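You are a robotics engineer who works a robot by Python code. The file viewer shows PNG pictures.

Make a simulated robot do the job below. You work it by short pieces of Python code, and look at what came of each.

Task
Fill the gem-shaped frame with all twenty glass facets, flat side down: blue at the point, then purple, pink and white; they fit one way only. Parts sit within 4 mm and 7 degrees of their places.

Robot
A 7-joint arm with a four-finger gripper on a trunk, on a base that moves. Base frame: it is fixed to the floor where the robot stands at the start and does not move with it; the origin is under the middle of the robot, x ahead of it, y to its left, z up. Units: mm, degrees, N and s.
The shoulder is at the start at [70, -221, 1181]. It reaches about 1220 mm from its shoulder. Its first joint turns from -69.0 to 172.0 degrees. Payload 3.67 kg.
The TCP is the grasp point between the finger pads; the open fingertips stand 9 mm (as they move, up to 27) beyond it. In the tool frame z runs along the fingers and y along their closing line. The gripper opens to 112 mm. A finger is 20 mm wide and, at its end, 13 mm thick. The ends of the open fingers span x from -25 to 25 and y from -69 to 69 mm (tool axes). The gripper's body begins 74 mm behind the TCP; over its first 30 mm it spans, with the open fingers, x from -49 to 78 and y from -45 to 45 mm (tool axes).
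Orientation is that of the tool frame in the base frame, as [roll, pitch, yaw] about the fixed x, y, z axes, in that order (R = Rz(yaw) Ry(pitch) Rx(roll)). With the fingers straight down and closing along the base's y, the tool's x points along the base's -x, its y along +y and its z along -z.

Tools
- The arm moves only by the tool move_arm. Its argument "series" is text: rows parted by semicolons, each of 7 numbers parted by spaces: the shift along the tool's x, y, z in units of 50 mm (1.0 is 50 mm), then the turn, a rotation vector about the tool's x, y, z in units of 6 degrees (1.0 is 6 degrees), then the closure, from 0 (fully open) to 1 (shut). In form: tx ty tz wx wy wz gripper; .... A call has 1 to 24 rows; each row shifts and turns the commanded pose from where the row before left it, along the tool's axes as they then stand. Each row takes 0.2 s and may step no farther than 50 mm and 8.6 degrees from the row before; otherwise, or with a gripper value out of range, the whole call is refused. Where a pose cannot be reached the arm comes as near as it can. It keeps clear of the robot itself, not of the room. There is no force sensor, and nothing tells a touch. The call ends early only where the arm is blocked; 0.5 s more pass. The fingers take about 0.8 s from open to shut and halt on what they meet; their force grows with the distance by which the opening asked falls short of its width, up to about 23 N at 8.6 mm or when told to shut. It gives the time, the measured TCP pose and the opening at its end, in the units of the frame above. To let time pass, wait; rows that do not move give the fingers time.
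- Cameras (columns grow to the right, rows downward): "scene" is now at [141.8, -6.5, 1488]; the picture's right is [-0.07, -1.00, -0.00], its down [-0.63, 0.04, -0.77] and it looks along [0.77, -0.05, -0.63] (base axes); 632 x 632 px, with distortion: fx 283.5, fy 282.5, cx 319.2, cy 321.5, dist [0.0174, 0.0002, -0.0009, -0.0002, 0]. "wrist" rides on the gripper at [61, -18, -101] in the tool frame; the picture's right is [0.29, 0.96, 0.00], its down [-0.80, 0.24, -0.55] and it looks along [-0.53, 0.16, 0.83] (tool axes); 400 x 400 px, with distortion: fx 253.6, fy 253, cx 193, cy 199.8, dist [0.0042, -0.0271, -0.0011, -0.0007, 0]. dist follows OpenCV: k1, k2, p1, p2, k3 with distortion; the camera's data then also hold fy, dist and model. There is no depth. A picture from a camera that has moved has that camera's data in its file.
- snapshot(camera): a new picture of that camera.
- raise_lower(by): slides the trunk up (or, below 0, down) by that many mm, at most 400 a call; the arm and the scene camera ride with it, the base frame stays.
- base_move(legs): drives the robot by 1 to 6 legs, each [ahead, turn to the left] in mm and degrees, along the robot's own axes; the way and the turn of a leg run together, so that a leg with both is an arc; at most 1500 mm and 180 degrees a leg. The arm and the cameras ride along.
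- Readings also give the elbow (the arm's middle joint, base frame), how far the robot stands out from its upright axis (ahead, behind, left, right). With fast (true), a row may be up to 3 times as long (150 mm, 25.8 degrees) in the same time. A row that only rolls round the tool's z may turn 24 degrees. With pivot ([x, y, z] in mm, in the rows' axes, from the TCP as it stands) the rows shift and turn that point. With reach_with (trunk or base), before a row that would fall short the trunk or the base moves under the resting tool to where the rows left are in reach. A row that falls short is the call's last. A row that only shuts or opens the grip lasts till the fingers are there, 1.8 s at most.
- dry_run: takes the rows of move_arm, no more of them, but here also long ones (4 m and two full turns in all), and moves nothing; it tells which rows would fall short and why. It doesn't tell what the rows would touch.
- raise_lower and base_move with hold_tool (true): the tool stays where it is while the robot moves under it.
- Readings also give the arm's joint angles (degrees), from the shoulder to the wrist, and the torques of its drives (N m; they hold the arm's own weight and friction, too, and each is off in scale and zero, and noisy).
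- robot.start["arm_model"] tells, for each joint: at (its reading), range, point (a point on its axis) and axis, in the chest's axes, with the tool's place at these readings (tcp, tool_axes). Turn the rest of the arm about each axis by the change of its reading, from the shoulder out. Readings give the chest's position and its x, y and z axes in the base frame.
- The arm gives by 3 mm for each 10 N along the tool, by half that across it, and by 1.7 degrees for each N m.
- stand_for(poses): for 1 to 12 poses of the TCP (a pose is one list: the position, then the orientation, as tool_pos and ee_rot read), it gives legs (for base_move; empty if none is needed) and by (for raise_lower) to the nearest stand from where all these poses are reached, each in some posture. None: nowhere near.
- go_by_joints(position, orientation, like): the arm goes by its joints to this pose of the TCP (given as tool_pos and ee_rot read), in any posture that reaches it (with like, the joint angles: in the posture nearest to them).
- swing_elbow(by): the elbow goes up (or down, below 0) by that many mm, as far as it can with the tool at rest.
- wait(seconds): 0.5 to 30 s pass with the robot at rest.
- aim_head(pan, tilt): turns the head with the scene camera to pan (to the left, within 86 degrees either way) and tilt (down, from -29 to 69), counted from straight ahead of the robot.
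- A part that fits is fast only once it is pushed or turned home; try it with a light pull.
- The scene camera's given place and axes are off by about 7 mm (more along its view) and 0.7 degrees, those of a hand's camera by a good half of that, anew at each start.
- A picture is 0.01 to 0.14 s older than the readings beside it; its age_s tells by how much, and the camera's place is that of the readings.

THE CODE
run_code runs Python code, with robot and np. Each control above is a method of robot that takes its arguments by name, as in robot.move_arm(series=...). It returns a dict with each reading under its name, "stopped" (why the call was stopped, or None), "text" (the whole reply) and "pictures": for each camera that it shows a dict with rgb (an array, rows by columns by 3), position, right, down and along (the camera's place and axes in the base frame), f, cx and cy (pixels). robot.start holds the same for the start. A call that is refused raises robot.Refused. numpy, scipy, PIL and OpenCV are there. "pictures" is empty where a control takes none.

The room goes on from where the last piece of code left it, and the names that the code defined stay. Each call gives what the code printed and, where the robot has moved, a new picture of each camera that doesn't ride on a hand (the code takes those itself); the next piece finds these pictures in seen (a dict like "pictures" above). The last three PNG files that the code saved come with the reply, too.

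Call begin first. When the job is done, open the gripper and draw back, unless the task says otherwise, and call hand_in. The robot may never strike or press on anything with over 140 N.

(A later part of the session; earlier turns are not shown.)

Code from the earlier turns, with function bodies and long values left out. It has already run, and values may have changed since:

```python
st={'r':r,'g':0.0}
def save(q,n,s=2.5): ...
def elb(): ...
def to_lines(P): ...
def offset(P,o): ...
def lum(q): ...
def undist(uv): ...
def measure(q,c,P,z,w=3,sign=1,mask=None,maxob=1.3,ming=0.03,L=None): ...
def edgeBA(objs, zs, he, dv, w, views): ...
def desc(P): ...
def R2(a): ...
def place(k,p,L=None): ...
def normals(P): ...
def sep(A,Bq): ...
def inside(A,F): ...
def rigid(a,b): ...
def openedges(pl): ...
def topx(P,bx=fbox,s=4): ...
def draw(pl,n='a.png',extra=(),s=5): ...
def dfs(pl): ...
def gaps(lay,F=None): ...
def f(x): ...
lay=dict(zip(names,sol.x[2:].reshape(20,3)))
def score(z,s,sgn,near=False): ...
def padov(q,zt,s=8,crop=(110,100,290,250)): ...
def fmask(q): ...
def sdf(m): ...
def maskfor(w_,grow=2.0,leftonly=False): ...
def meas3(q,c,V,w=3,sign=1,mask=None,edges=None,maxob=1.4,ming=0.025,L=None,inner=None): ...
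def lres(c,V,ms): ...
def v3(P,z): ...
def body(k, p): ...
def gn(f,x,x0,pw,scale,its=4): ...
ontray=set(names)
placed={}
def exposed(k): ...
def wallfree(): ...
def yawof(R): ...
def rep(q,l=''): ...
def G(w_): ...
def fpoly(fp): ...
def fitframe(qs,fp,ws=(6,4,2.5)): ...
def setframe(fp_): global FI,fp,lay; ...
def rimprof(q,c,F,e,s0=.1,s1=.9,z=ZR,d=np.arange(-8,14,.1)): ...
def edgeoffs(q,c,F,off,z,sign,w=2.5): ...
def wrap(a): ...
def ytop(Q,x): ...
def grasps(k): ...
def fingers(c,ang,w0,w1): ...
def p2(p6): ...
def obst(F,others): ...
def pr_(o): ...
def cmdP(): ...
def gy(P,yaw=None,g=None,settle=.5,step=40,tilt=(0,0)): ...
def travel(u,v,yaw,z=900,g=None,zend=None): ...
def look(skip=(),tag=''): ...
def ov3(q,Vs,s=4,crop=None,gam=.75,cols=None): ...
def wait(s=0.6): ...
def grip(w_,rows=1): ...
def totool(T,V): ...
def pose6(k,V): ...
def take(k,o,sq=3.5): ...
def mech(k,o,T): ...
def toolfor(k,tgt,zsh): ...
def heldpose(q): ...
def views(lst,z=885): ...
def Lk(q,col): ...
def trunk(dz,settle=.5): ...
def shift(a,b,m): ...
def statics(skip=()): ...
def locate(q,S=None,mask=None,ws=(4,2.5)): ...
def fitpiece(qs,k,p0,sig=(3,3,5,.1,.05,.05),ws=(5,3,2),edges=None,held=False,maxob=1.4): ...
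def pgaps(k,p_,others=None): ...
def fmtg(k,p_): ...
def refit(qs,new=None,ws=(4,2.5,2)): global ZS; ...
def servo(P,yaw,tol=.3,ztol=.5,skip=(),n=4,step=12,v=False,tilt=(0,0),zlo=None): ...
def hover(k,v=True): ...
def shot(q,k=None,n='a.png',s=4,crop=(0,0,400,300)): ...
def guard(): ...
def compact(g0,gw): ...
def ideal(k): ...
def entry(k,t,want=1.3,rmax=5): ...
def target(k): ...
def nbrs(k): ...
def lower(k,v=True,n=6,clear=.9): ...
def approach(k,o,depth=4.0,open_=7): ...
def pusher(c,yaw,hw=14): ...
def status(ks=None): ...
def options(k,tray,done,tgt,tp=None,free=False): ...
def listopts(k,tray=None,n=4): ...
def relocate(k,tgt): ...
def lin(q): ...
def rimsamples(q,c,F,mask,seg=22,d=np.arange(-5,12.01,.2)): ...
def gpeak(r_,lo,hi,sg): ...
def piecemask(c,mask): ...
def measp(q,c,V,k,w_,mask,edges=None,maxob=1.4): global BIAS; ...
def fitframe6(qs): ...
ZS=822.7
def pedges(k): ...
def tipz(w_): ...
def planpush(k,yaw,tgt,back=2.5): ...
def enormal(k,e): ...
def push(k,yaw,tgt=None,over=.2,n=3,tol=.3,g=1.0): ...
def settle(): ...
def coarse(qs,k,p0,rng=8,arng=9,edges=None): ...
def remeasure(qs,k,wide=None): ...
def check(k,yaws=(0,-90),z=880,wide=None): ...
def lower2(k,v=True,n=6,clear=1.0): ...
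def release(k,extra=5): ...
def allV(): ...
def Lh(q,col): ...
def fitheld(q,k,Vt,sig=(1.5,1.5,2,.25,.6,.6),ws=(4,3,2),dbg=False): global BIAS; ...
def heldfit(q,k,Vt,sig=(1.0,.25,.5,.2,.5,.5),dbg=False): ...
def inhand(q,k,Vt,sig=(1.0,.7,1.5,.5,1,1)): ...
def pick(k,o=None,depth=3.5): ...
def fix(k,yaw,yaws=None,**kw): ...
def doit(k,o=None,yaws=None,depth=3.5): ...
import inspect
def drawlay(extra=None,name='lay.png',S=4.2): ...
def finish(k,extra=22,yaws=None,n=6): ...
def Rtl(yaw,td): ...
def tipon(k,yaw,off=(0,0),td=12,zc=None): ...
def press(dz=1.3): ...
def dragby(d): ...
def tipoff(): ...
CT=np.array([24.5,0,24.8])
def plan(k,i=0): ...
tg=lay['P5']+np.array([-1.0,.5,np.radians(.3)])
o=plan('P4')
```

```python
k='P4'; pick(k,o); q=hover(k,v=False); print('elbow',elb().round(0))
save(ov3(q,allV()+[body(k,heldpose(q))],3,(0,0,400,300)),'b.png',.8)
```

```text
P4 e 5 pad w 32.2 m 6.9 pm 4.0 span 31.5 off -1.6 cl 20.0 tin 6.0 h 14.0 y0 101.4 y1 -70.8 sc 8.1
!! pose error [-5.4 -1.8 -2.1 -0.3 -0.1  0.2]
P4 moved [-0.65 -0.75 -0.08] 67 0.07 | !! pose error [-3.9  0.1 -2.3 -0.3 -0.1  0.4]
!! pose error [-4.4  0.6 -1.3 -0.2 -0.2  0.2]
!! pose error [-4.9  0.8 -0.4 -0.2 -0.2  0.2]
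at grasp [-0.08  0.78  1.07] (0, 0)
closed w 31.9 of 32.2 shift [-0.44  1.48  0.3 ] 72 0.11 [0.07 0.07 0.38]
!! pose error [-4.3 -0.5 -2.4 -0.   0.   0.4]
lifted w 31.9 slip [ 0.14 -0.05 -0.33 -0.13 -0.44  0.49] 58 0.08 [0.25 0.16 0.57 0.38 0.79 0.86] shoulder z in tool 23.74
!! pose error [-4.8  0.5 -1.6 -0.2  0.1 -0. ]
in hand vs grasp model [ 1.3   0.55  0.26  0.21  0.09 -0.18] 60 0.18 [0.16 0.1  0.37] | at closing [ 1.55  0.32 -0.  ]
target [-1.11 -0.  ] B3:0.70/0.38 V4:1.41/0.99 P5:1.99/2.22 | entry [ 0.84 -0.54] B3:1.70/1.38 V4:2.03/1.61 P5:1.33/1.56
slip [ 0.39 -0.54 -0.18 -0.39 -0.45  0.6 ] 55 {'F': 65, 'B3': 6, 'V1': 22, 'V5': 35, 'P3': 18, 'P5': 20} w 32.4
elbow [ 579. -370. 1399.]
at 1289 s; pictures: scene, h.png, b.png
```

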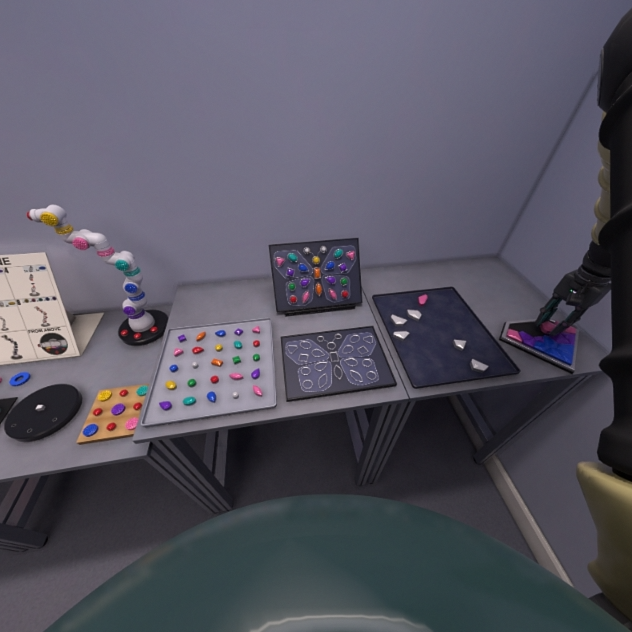

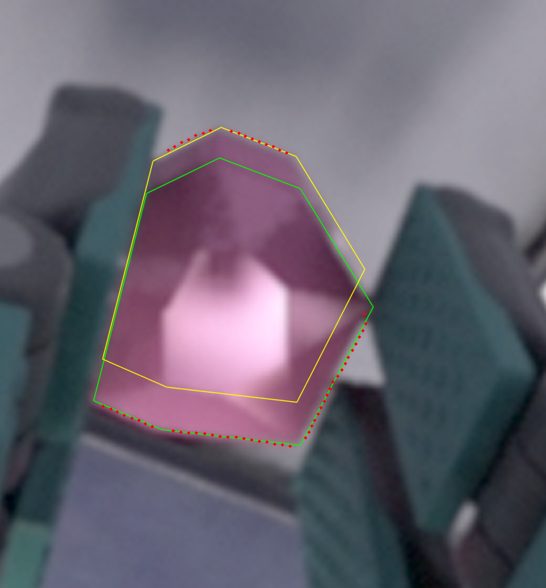

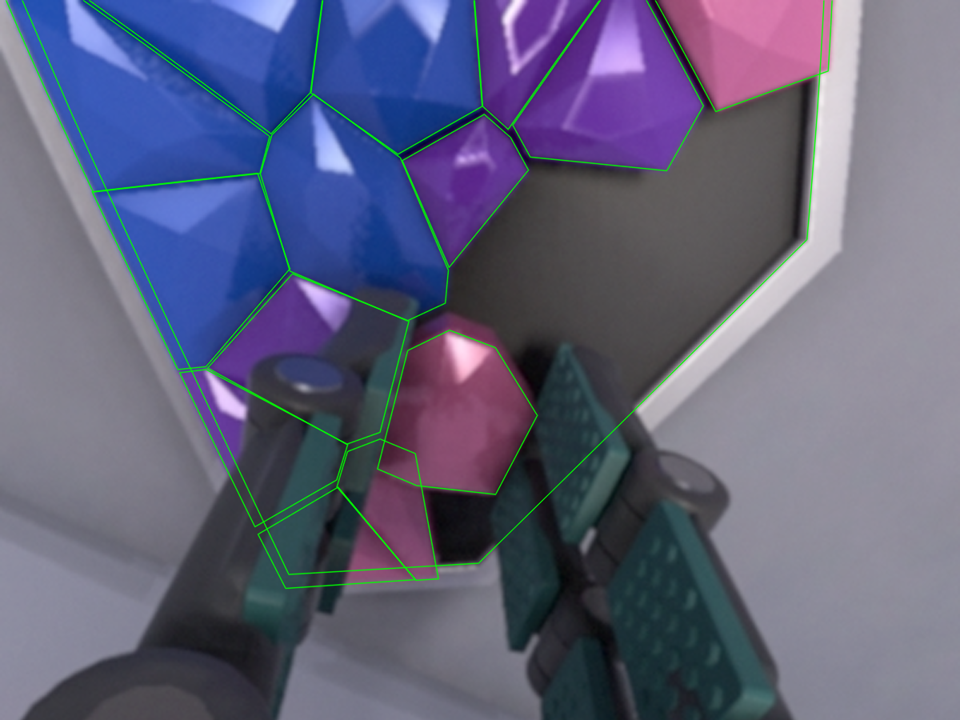

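```python
V2=inhand(q,k,st['held'][1])[0]; st['held']=(k,st['held'][1]+ (V2-st['held'][1]).mean(0)*[.6,.8,0])
finish('P4',extra=20,n=4)
```

```text
obstacle 14 drop 6.8
   servo [ 719.8 -705.5  859.4] [-1.19 -0.4  -0.2 ] -0.14 n 171 mad 0.08 [0.05 0.06 0.21]
   servo [ 719.8 -705.5  859.4] [-0.99 -0.55 -0.01] -0.12 n 173 mad 0.08 [0.05 0.06 0.21]
   servo [ 719.8 -705.5  859.4] [ 0.1   0.03 -0.22] -0.14 n 172 mad 0.08 [0.05 0.06 0.21]
in mouth [ 0.33  0.57 -0.42] slip [ 0.16 -0.1  -0.19 -0.36 -0.43  0.76] B3:1.66/1.37 V4:2.43/2.11 P5:1.87/2.14
tool at opening [-0.45 -0.04 -0.13]
   P4 moved [-1.44  0.06  1.68] 106
refit n 478 mad 0.06 frame [-0.02 -0.04  0.01] ZS 822.68 new z/tilt [-0.07  0.67  0.19] [0.29 0.65 1.04] moved {'P4': [0.08, 0.21, 0.04]}
P4 off nominal [-1.32  0.34] 1.64 deg B3:0.44/-0.16 V4:1.76/0.50 P5:2.29/2.21
P4 [-1.32  0.34] 1.6 ideal [-0.21  0.34] B3:0.55/-0.05 V4:1.75/0.50 P5:1.96/1.87
B3 [-1.39 -0.49] -1.7 ideal [-0.67 -0.35] V4:-0.00/0.48 P4:-0.05/0.55 V1:0.17/0.41 B2:-0.10/0.26 B5:0.11/0.45 B4:0.03/0.25 B1:-0.14/0.55
V4 [-1.49  0.02] -0.8 ideal [-0.68 -0.17] B3:0.48/-0.00 B1:0.50/1.09 V3:-0.10/0.59 P5:1.48/1.71 P4:0.50/1.75
P5 [-1.08 -0.84] 1.0 ideal [-0.1 -1.3] V4:1.71/1.48 V3:0.45/0.38 P2:-0.10/-0.14 P4:1.87/1.96 w2:0.50/0.52
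[(0, -62), (1, 14), (2, 67), (3, 104)]
at 1307 s; pictures: scene, b.png, a.png
```

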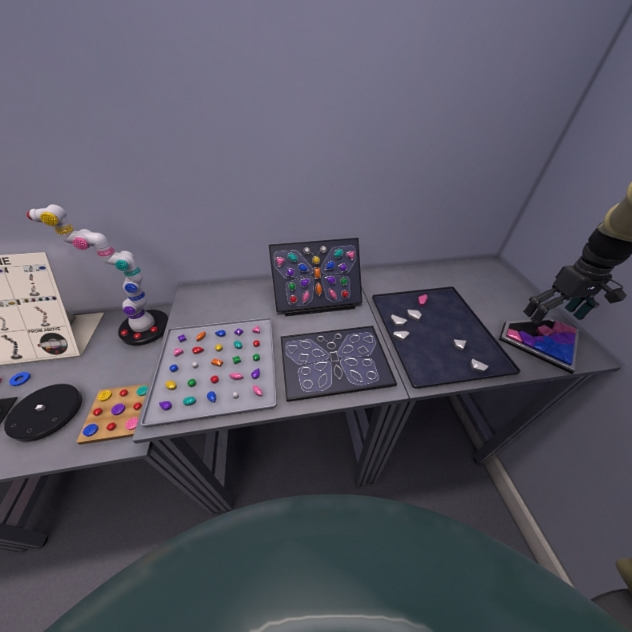

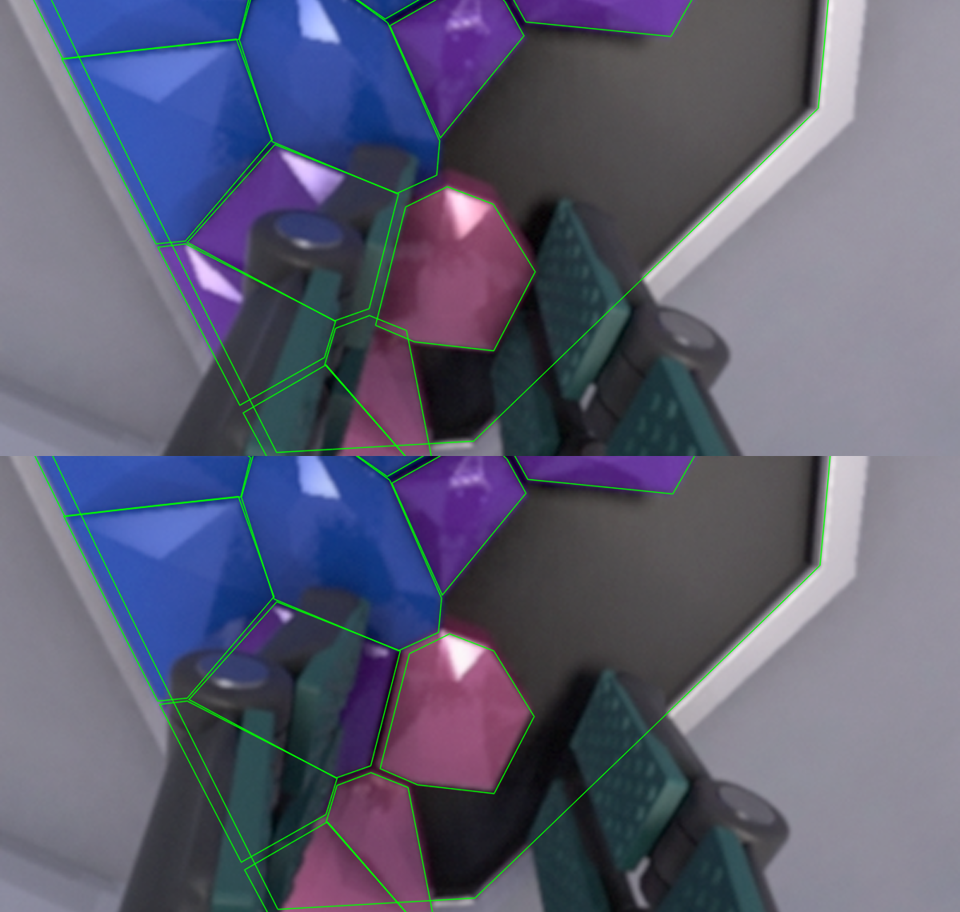

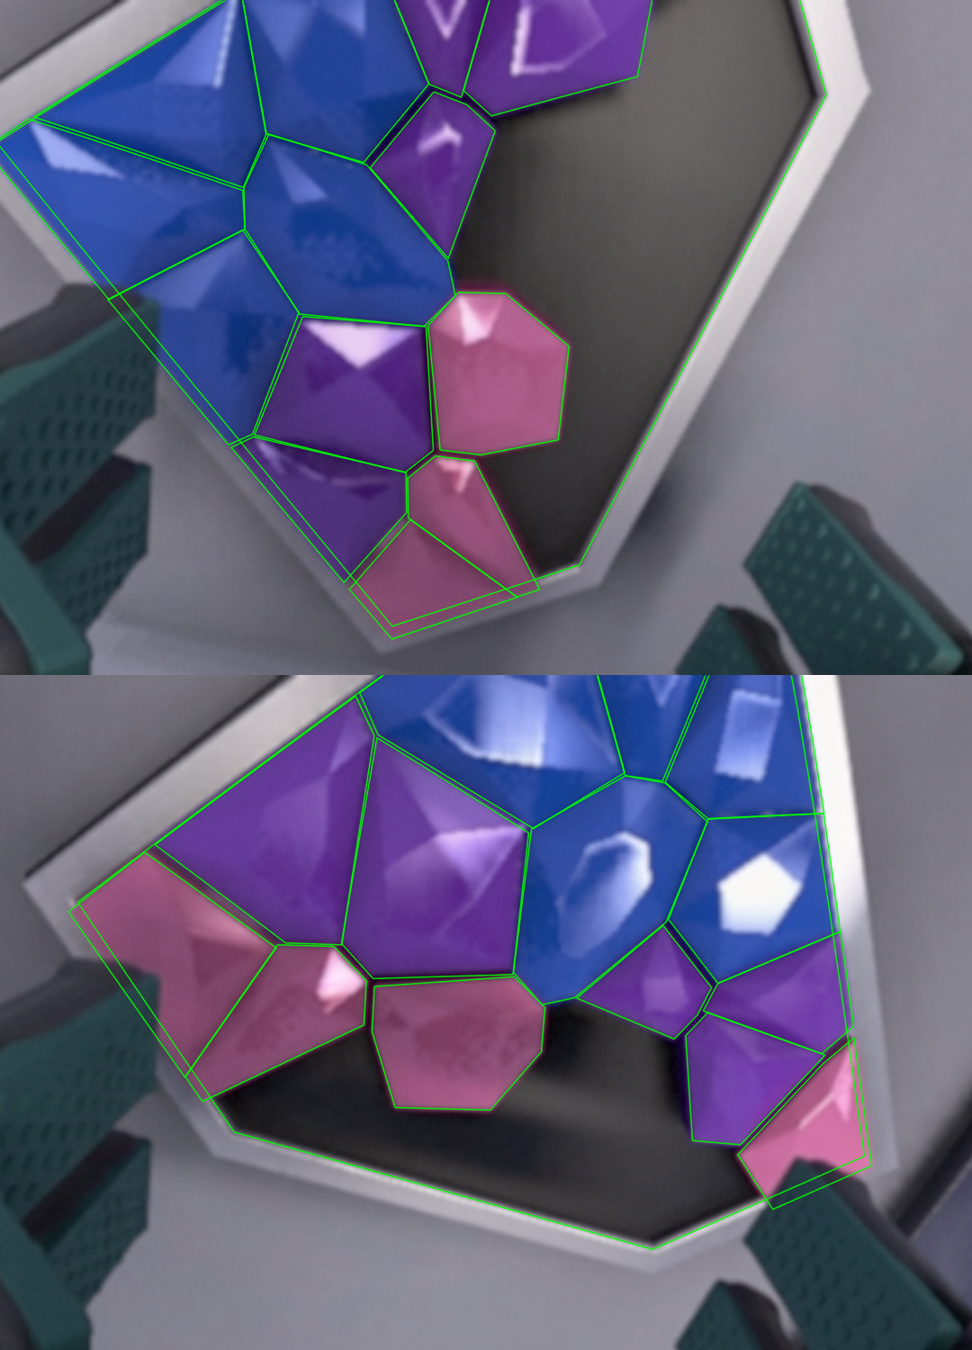

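```python
o=plan('P1')
```

```text
P1 e 3 pad w 24.9 m 12.2 pm 4.0 span 33.2 off 6.8 cl 20.0 tin 7.5 h 14.0 y0 -40.0 y1 62.2 sc 9.6
   P1 e 3 pad w 24.9 m 12.2 pm 4.0 span 33.2 off 6.8 cl 20.0 tin 7.5 h 14.0 y0 140.0 y1 -117.8 sc 9.2
   P1 e 3 gap w 22.4 m 15.0 pm 5.0 span 33.2 off -1.4 cl 20.0 tin 2.2 h 14.0 y0 -40.0 y1 62.2 sc 9.0
   P1 e 3 gap w 22.4 m 15.0 pm 5.0 span 33.2 off -1.4 cl 20.0 tin 2.2 h 14.0 y0 140.0 y1 -117.8 sc 8.6
target [-1.29 -0.33  0.01] V1:0.65/0.16 B3:1.65/1.22 P4:0.03/0.21 V5:1.60/1.38
entry [ 2.07  1.85 -0.  ] V1:3.65/3.38 B3:5.51/5.14 P4:1.33/1.60 V5:1.36/1.39
at 1307 s; pictures: lay.png
```

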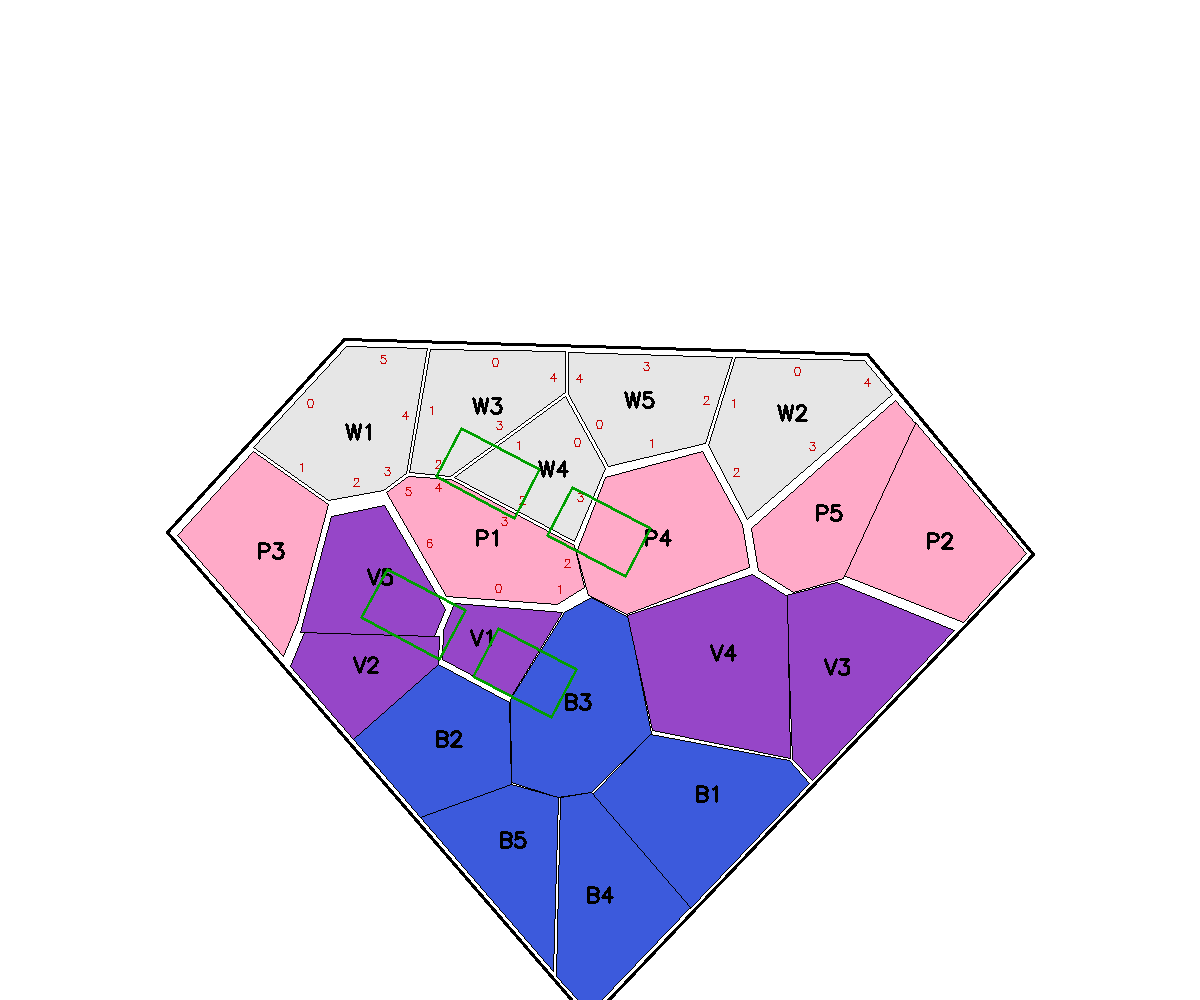

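```python
def tipon(k,yaw,off=(0,0),td=12,zc=None,v=False):
    R,tl=Rtl(yaw,td); c=np.r_[placed[k][:2]+off,ZS+3 if zc is None else zc]; P=c-R@CT; st['dr']=dict(k=k,P=P,tl=tl,yaw=yaw,c=c)
    travel(P[0],P[1],yaw,g=1.0); gy(P+[0,0,22],yaw,tilt=tl,step=12); st['b']=np.zeros(3); st['nb']=0; st['by']=0
    servo(P+[0,0,9],yaw,tol=.8,ztol=1,n=1,tilt=tl)
    q,e=servo(P+[0,0,3],yaw,tol=1.5,ztol=.8,n=3,tilt=tl,v=v); return q
def drag(k,d,yaw=0,off=(0,0),dz=1.7,n=3,tol=.45):
    d=np.array(d,float); tipon(k,yaw,off); D=st['dr']; q=press(dz); a=ov3(q,allV(),3,(60,40,360,200)); e=(q['T'][0]-D['P'])[2]
    if e<-dz+.7: 
        gy(cmdP()-[0,0,1.0],D['yaw']+st['by'],tilt=D['tl'],step=2); q=look((k,)); D['T0']=q['T'][0].copy(); print('pressed more',(q['T'][0]-D['P']).round(2))
    rem=d.copy(); p0=placed[k].copy()
    for i in range(n):
        L=np.linalg.norm(rem); q=dragby(rem/L*max(L+(.35 if i==0 else .1),.8)); m=(q['T'][0]-D['T0'])[:2]; rem=d-m
        if np.linalg.norm(rem)<tol or rem@d<=.25*np.linalg.norm(d): break
    if len(exposed(k))<2: D['x']=p0+np.r_[m,0,0,0,0]
    old=placed[k].copy(); placed[k]=np.r_[D['x'][:3],ZS,0,0]; b=ov3(q,allV(),3,(60,40,360,200)); placed[k]=old
    save(np.vstack([a,b]),'b.png',1); tipoff(); return q
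drag('P4',(0,-1.2),yaw=-45); check('P4',(-90,0)); status(['P4','P5','V4','B3'])
```

```text
pressed [-0.38 -0.82 -0.49] (135, 0.05, array([0.11, 0.07, 0.26]))
tool moved [-0.13 -1.16  0.42] piece [ 0.12 -1.16 -0.08] 32 [0.11 0.06 0.56]
   P4 moved [-0.11 -0.    0.09] 106
refit n 478 mad 0.06 frame [-0.08 -0.04  0.01] ZS 822.69 new z/tilt [-0.21  1.05  0.2 ] [0.29 0.64 1.09] moved {'P4': [0.18, -0.06, -0.06]}
P4 off nominal [-1.05 -0.84] 1.59 deg B3:1.24/0.67 V4:1.51/0.28 P5:0.63/0.55
P4 [-1.05 -0.84] 1.6 ideal [ 0.06 -0.84] B3:1.23/0.66 V4:1.51/0.28 P5:0.63/0.55
P5 [-0.88 -0.68] 0.9 ideal [ 0.1  -1.15] V4:1.76/1.53 V3:0.60/0.54 P2:0.04/0.01 P4:0.55/0.63 w2:0.49/0.50
V4 [-1.41  0.07] -0.8 ideal [-0.61 -0.12] B3:0.48/0.05 B1:0.50/1.09 V3:-0.10/0.59 P5:1.53/1.76 P4:0.28/1.51
B3 [-1.23 -0.4 ] -1.6 ideal [-0.5  -0.27] V4:0.05/0.48 P4:0.66/1.23 V1:0.14/0.36 B2:-0.10/0.23 B5:0.18/0.51 B4:0.12/0.33 B1:-0.04/0.62
at 1330 s; pictures: scene, b.png, a.png
```

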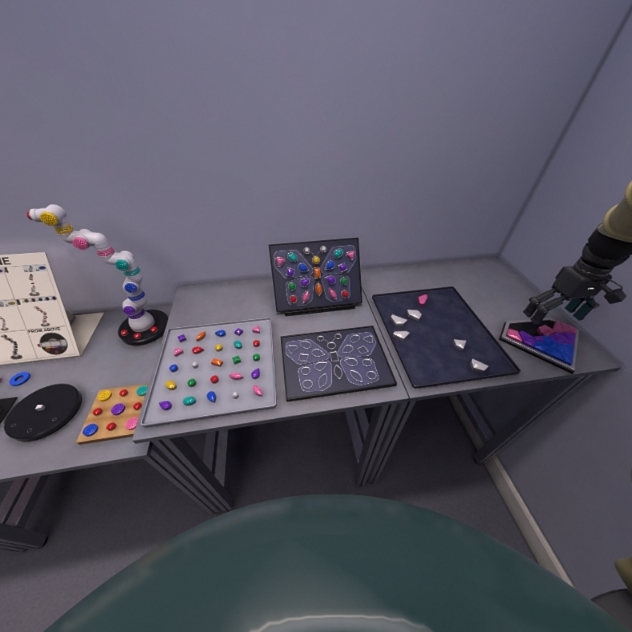

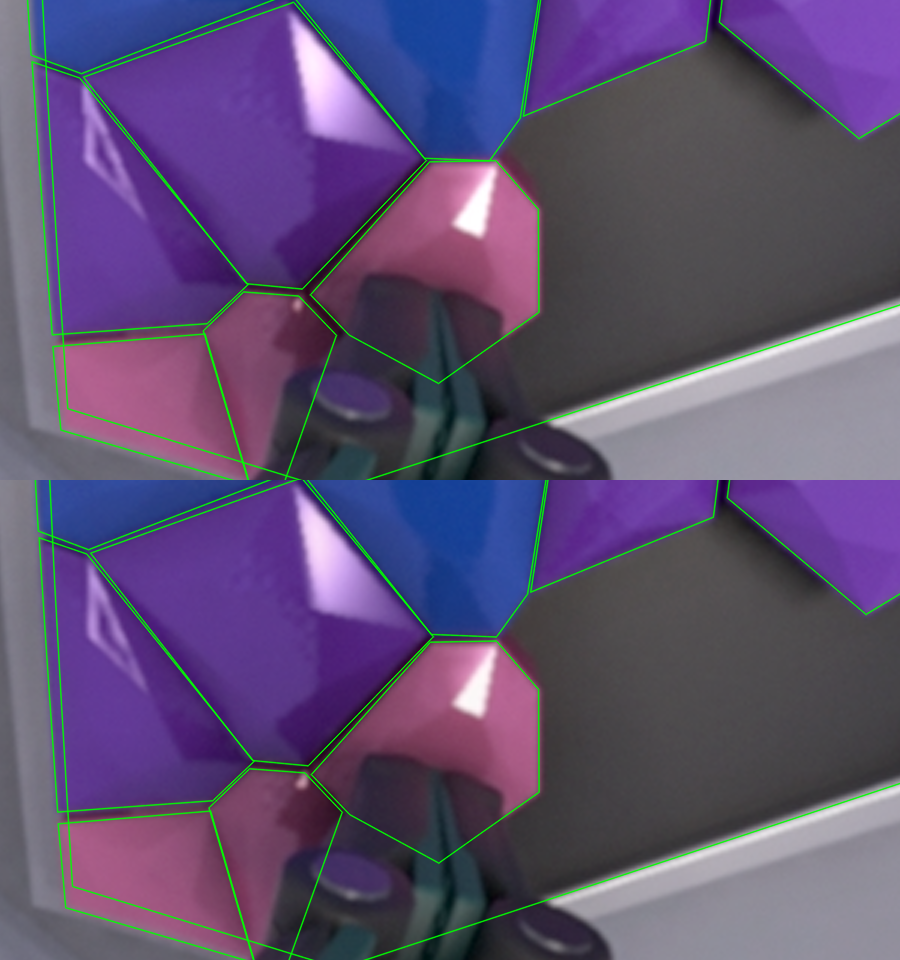

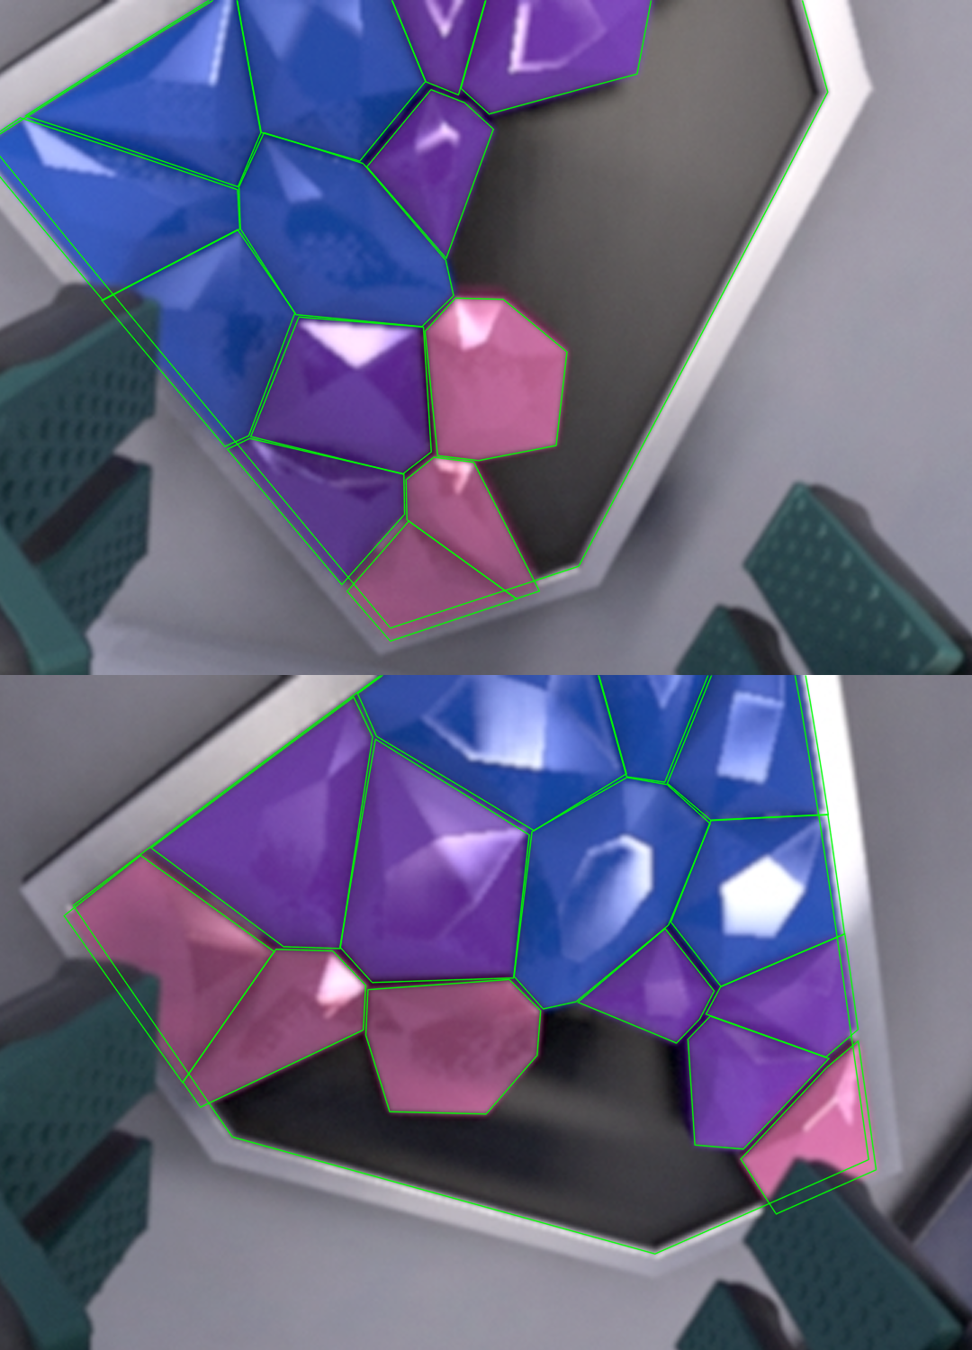

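```python
k='P1'; t,en=target(k); o=options(k,ontray,{j:p2(v) for j,v in placed.items()},t)[0]
pick(k,o); q=hover(k,v=False); print('elbow',elb().round(0))
save(ov3(q,allV()+[body(k,heldpose(q))],3,(0,0,400,300)),'b.png',.8)
```

```text
P1 e 3 pad w 24.9 m 12.2 pm 4.0 span 33.2 off 6.8 cl 20.0 tin 7.5 h 14.0 y0 -40.0 y1 62.2 sc 9.6
!! pose error [-3.2  0.5 -4.3  0.1  0.2  0.2]
P1 moved [-0.18 -0.   -0.1 ] 90 0.15 | !! pose error [-3.4 -0.9 -3.4  0.1  0.3  0.1]
!! pose error [-3.8  0.3 -2.8  0.1  0.3 -0.1]
!! pose error [-4.2  0.5 -2.3  0.2  0.2  0.1]
at grasp [-0.56  0.34  0.4 ] (76, 0.06)
closed w 25.0 of 24.9 shift [ 0.1   0.1  -0.17] 67 0.11 [0.09 0.06 0.24]
lifted w 25.0 slip [ 0.26 -0.08  0.22 -0.31 -0.13  0.4 ] 37 0.1 [0.31 0.19 0.52 0.41 0.97 0.77] shoulder z in tool 23.35
!! pose error [-5.6  0.  -1.7 -0.2 -0.2  0.2]
in hand vs grasp model [ 0.49  0.25 -0.21  0.12  0.21 -0.08] 42 0.17 [0.21 0.12 0.34] | at closing [ 0.01  0.32 -0.03]
target [-1.29 -0.33] V1:0.47/-0.01 B3:1.43/1.02 P4:1.24/1.41 V5:1.55/1.32 | entry [1.43 0.46] V1:1.85/1.38 B3:2.90/2.48 P4:1.32/1.49 V5:1.87/1.64
!! pose error [-4.2  1.2 -3.5 -0.1  0.  -0. ]
Traceback (most recent call last):
  File "code109", line 2, in <module>
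    pick(k,o); q=hover(k,v=False); print('elbow',elb().round(0))
                 ~~~~~^^^^^^^^^^^
  File "code50", line 20, in hover
    q,e=servo(P+[0,0,16],y,tol=.8,ztol=1,n=2,v=v)
        ~~~~~^^^^^^^^^^^^^^^^^^^^^^^^^^^^^^^^^^^^
  File "code50", line 11, in servo
    if np.linalg.norm(e)>4: raise RuntimeError('servo error %s'%e)
                            ^^^^^^^^^^^^^^^^^^^^^^^^^^^^^^^^^^^^^^
RuntimeError: servo error [-3.60292151  0.3081491  -1.97874188]
at 1354 s; pictures: scene, h.png
```

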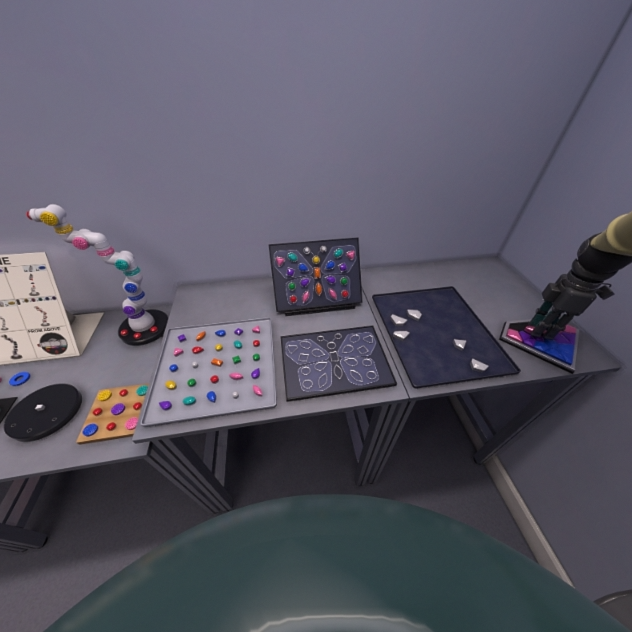

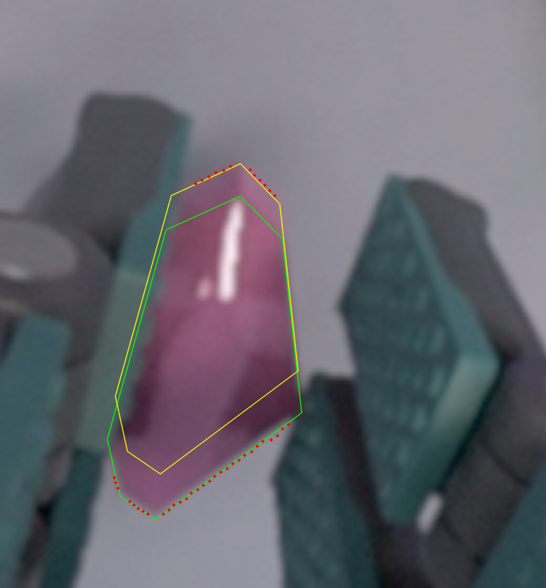

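```python
q=look(); print(q['T'][0].round(2),q['d'].round(2),q['fit'],q['np'],cmdP().round(2),elb().round(0),st['r']['joint angles'])
save(ov3(q,allV()+[body(k,heldpose(q))],3,(0,0,400,300)),'b.png',1)
```

```text
[ 705.84 -668.24  859.65] [ 0.77  0.41 -0.8   0.01  0.01  0.02] (139, 0.14, array([0.07, 0.06, 0.21])) {'F': 50, 'V5': 1, 'P3': 14, 'P5': 35, 'P4': 39} [ 709.44 -668.55  861.64] [ 457. -490. 1451.] [139.8, 25.6, -21.3, 98.6, -7.5, -35.2, -96.6]
at 1354 s; pictures: b.png
```

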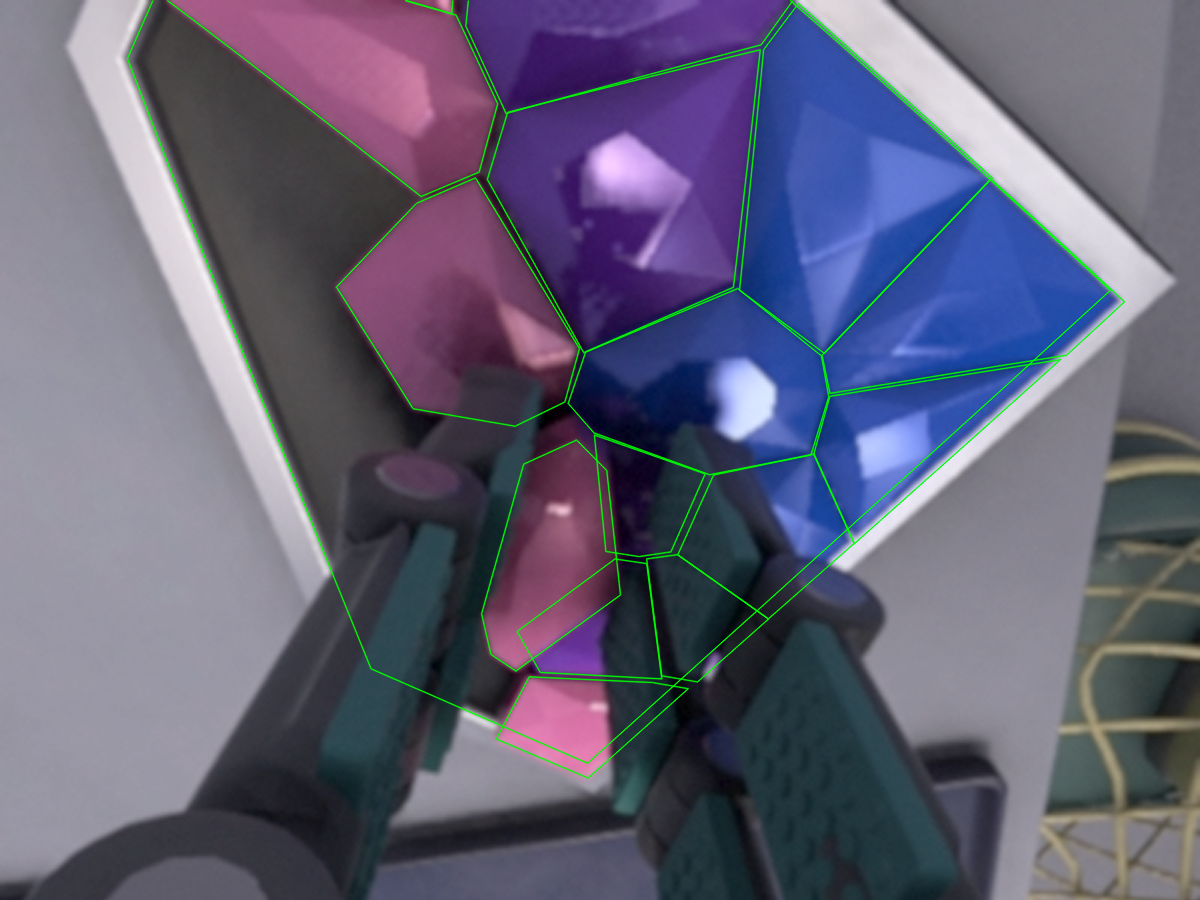

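```python
def initb(skip=()):
    q=look(skip); st['b']=cmdP()-q['T'][0]; st['nb']=1; st['by']=-wrap(yawof(q['T'][1])-st['yaw'])*.8
    assert np.linalg.norm(st['b'])<8; return q
def hover(k,v=True,go_=True):
    t,en=target(k); st['t'],st['en']=t,en; o=st['o']
    print('target',(t-lay[k])[:2].round(2),fmtg(k,t),'| entry',(en-lay[k])[:2].round(2),fmtg(k,en))
    P,y=toolfor(k,en,ZS)
    if go_: travel(P[0],P[1],y,zend=P[2]+28)
    else: gy(np.r_[cmdP()[:2],P[2]+28],step=8,settle=0); gy(P+[0,0,28],y)
    initb(); print('bias',st['b'].round(2))
    q,e=servo(P+[0,0,17],y,tol=.8,ztol=1,n=2,v=v)
    V2,d,r,sd_=inhand(q,k,st['held'][1]); print('slip',d.round(2),len(r),q['np'],'w',q['w'])
    return q
def tipon(k,yaw,off=(0,0),td=12,zc=None,v=False):
    R,tl=Rtl(yaw,td); c=np.r_[placed[k][:2]+off,ZS+3 if zc is None else zc]; P=c-R@CT; st['dr']=dict(k=k,P=P,tl=tl,yaw=yaw,c=c)
    travel(P[0],P[1],yaw,g=1.0); gy(P+[0,0,22],yaw,tilt=tl,step=12); initb(); st['by']=0
    servo(P+[0,0,9],yaw,tol=.8,ztol=1,n=1,tilt=tl)
    q,e=servo(P+[0,0,3],yaw,tol=1.5,ztol=.8,n=3,tilt=tl,v=v); return q
q=hover(k,v=True,go_=False)
save(ov3(q,allV()+[body(k,heldpose(q))],3,(0,0,400,300)),'b.png',.8)
```

```text
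target [-1.29 -0.33] V1:0.47/-0.01 B3:1.43/1.02 P4:1.24/1.41 V5:1.55/1.32 | entry [0.14 0.13] V1:1.85/1.38 B3:2.90/2.48 P4:1.32/1.49 V5:1.87/1.64
bias [ 3.71 -0.53  2.53]
!! pose error [-4.8 -0.5 -3.   0.   0.  -0.1]
   servo [ 709.4 -668.6  862.6] [-0.55 -0.16 -0.57] -0.08 n 145 mad 0.18 [0.07 0.06 0.23]
slip [-0.43  0.02 -0.02 -0.22 -0.1   0.11] 32 {'F': 52, 'B3': 5, 'V5': 2, 'P3': 14, 'P5': 34, 'P4': 38} w 25.0
at 1357 s; pictures: scene, b.png
```

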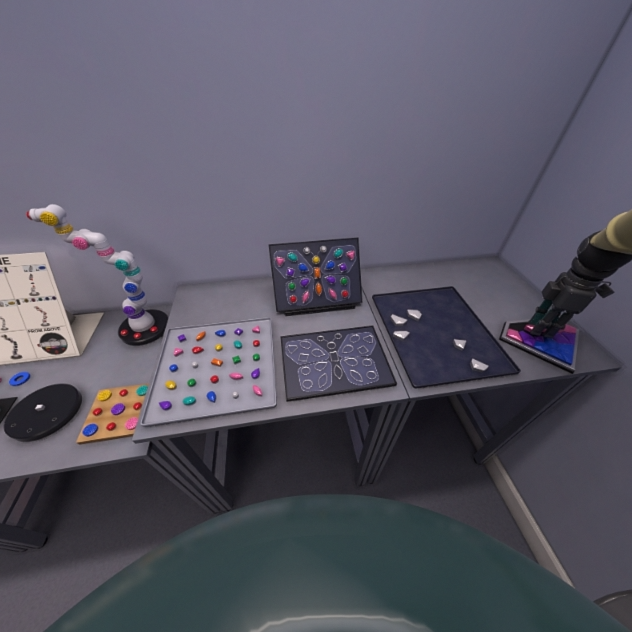

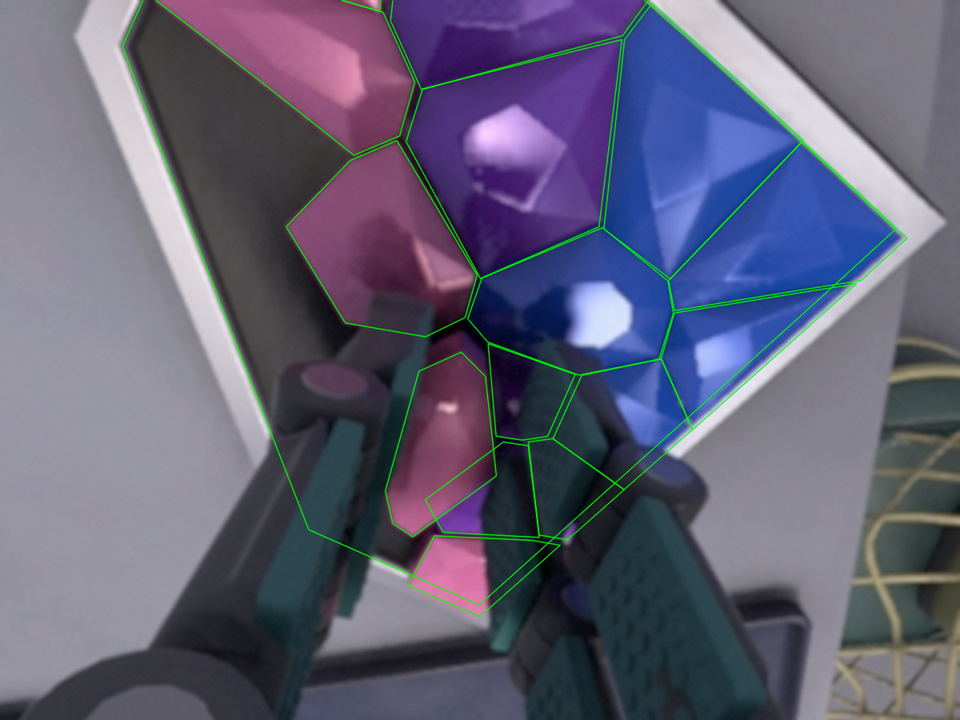

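```python
finish('P1',extra=20,n=4)
```

```text
obstacle 14 drop 7.4
!! pose error [-3.8 -1.9 -3.   0.   0.  -0.1]
   servo [ 709.4 -668.6  858.9] [-0.08 -0.23 -0.2 ] -0.03 n 142 mad 0.14 [0.07 0.06 0.22]
!! pose error [-4.8 -1.3 -3.   0.   0.  -0.1]
in mouth [ 0.34  0.48 -0.43] slip [-0.55 -0.09  0.42 -0.14 -0.13 -0.01] V1:2.14/1.67 B3:3.41/3.00 P4:1.68/1.85 V5:1.64/1.42
tool at opening [ 0.07 -0.39  0.77]
!! pose error [-4.3 -0.8 -2.7 -0.1  0.1  0. ]
!! pose error [-4.5  2.3 -1.6 -0.2  0.1  0.2]
   P1 moved [ 1.32 -1.08 -5.19] 72
refit n 453 mad 0.04 frame [-0.01  0.08  0.  ] ZS 822.68 new z/tilt [ 0.3  -0.35 -0.01] [0.83 2.14 2.62] moved {'P1': [-0.2, 0.22, -0.12]}
P1 off nominal [ 1.6  -0.34] -4.84 deg V1:1.57/3.51 B3:2.54/2.83 P4:1.18/2.31 V5:2.21/4.61
P1 [ 1.6  -0.34] -4.8 ideal [ 2.88 -0.01] V1:1.57/3.51 B3:2.54/2.83 P4:1.18/2.31 V5:2.21/4.61
V1 [-0.71 -1.67] -0.6 ideal [ 0.27 -1.27] V2:0.90/0.82 B2:1.66/1.64 B3:0.36/0.14 P1:3.51/1.57 V5:1.46/1.50
B3 [-1.22 -0.48] -1.6 ideal [-0.49 -0.34] V4:0.05/0.48 P4:0.59/1.15 P1:2.83/2.54 V1:0.14/0.36 B2:-0.09/0.23 B5:0.18/0.51 B4:0.12/0.33 B1:-0.04/0.62
P4 [-1.12 -0.89] 1.5 ideal [-0.01 -0.89] P1:2.31/1.18 B3:1.15/0.59 V4:1.44/0.23 P5:0.66/0.55
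V5 [-2.59 -0.37] -0.2 ideal [-1.3   0.31] P3:1.29/1.54 V2:0.19/0.16 V1:1.50/1.46 P1:4.61/2.21
[(3, -28), (4, -4), (5, 37)]
at 1370 s; pictures: scene, b.png, a.png
```

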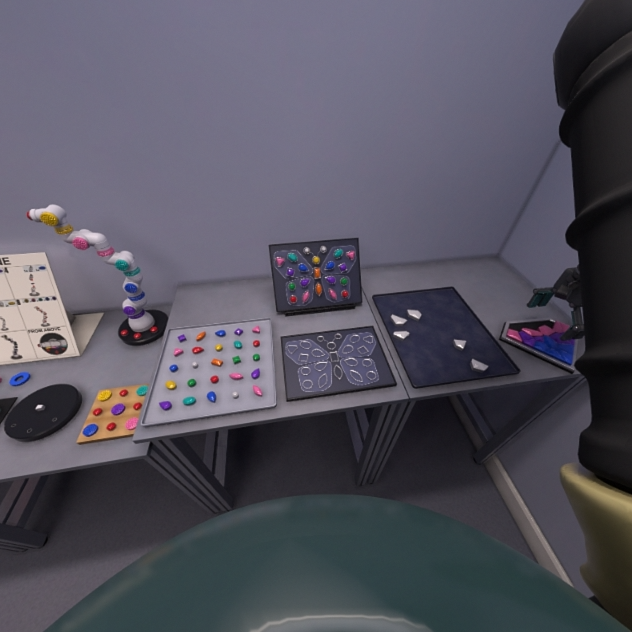

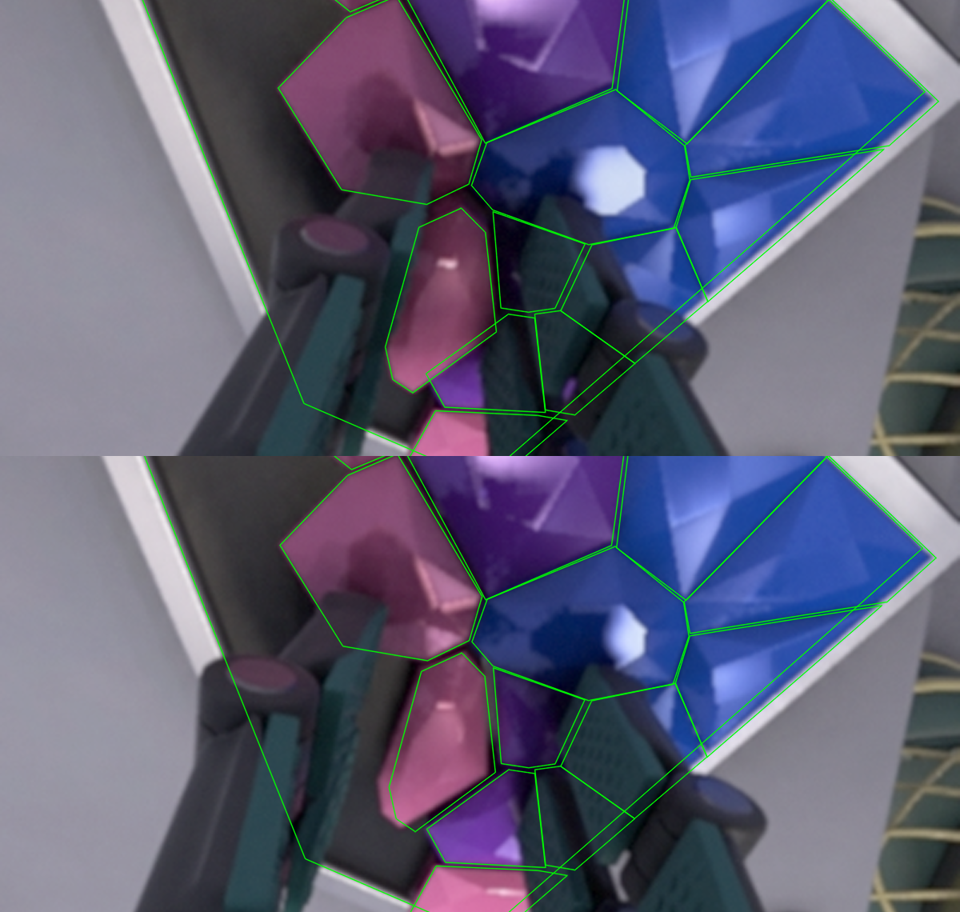

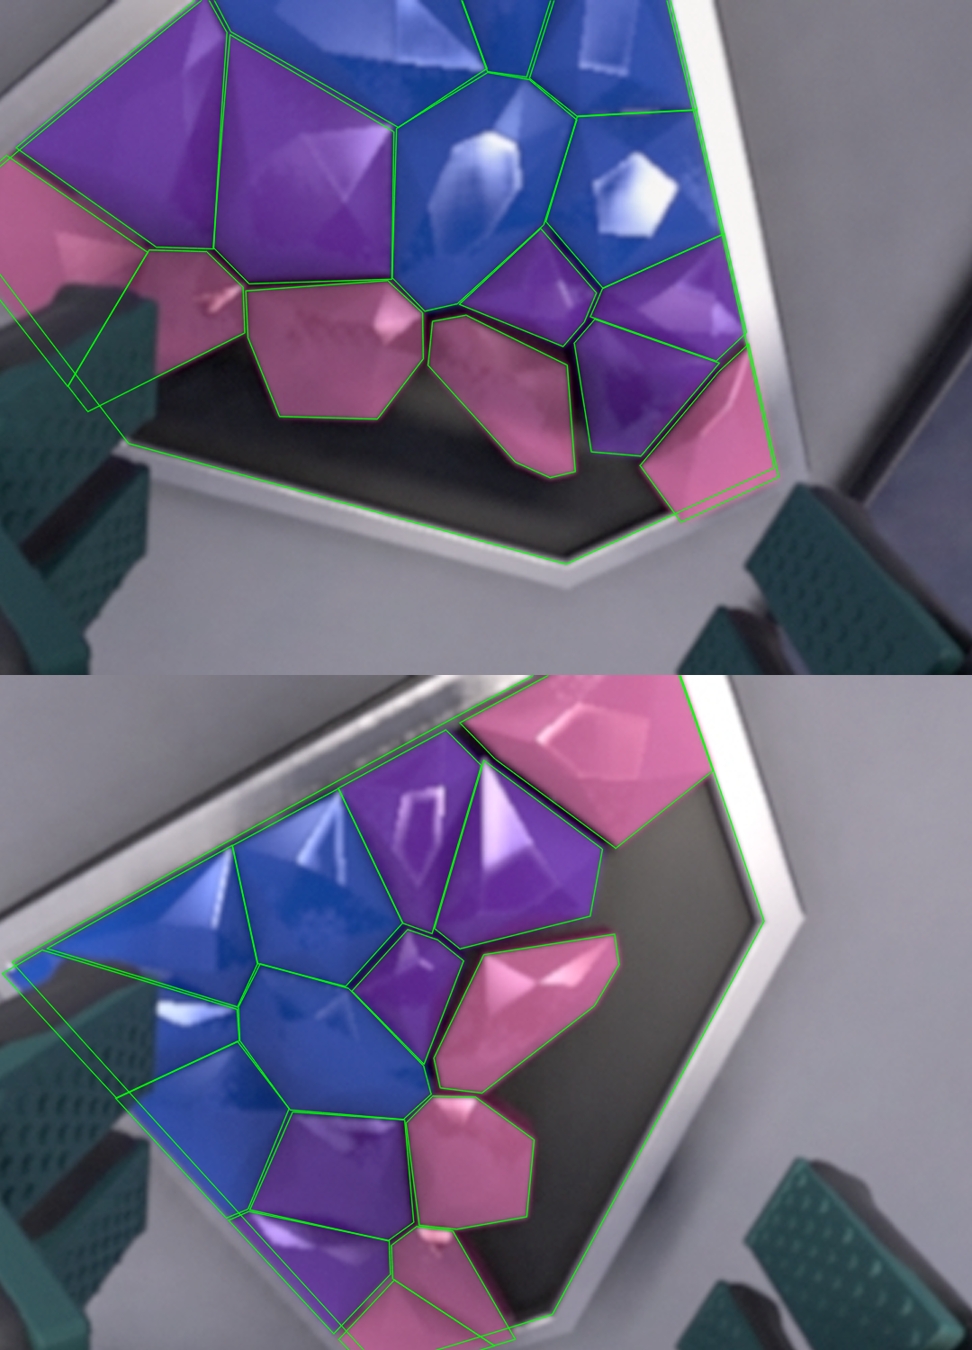

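```python
src=inspect.getsource(push).replace("st['b']=np.zeros(3); st['nb']=0; st['by']=0","initb()")
exec(src)
tg=lay['P1']+np.array([-1.0,0.0,0]); print(fmtg('P1',tg)); fix('P1',enormal('P1',3),tgt=tg,yaws=(0,-90))
```

```text
V1:0.55/0.29 B3:1.75/1.40 P4:1.57/1.82 V5:1.26/1.25
push P1 score 8.0 clearance 4.5 yaw -28
!! pose error [-3.8  0.  -2.6 -0.1  0.2  0.2]
  down [0.21 0.29 0.26]
  tool [ 0.56 -0.3   0.51] piece [ 0.27  0.47 -1.41] rem 0.37 [0.07 0.17 0.31] 22
  tool [-0.14  0.38  1.15] piece [-0.34  0.89 -0.58] rem -0.57 [0.07 0.17 0.31] 22
!! pose error [-5.  -0.  -1.5  0.   0.1 -0. ]
   P1 moved [-0.04  0.05 -0.44] 72
refit n 446 mad 0.05 frame [0.09 0.11 0.01] ZS 822.69 new z/tilt [ 0.17 -0.79 -0.05] [0.93 2.32 2.67] moved {'P1': [-0.04, 0.14, -0.24]}
P1 off nominal [-1.51  0.97] -1.27 deg V1:-0.39/-0.07 B3:1.57/1.38 P4:2.85/3.34 V5:-0.05/0.57
P1 [-1.5   0.97] -1.3 ideal [-0.22  1.3 ] V1:-0.10/0.08 B3:1.52/1.34 P4:2.85/3.34 V5:-0.05/0.57
V1 [-1.   -1.76] -0.9 ideal [-0.03 -1.35] V2:0.86/0.81 B2:1.42/1.50 B3:0.14/0.06 P1:0.08/-0.10 V5:1.54/1.61
B3 [-1.27 -0.56] -1.6 ideal [-0.55 -0.43] V4:0.03/0.47 P4:0.65/1.21 P1:1.34/1.52 V1:0.06/0.14 B2:-0.09/0.21 B5:0.21/0.52 B4:0.15/0.36 B1:-0.11/0.54
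P4 [-1.12 -0.99] 1.6 ideal [-0.01 -0.99] P1:3.34/2.85 B3:1.21/0.65 V4:1.51/0.32 P5:0.64/0.52
V5 [-2.62 -0.46] -0.2 ideal [-1.32  0.21] P3:1.28/1.53 V2:0.24/0.23 V1:1.61/1.54 P1:0.57/-0.05
at 1393 s; pictures: scene, a.png
```

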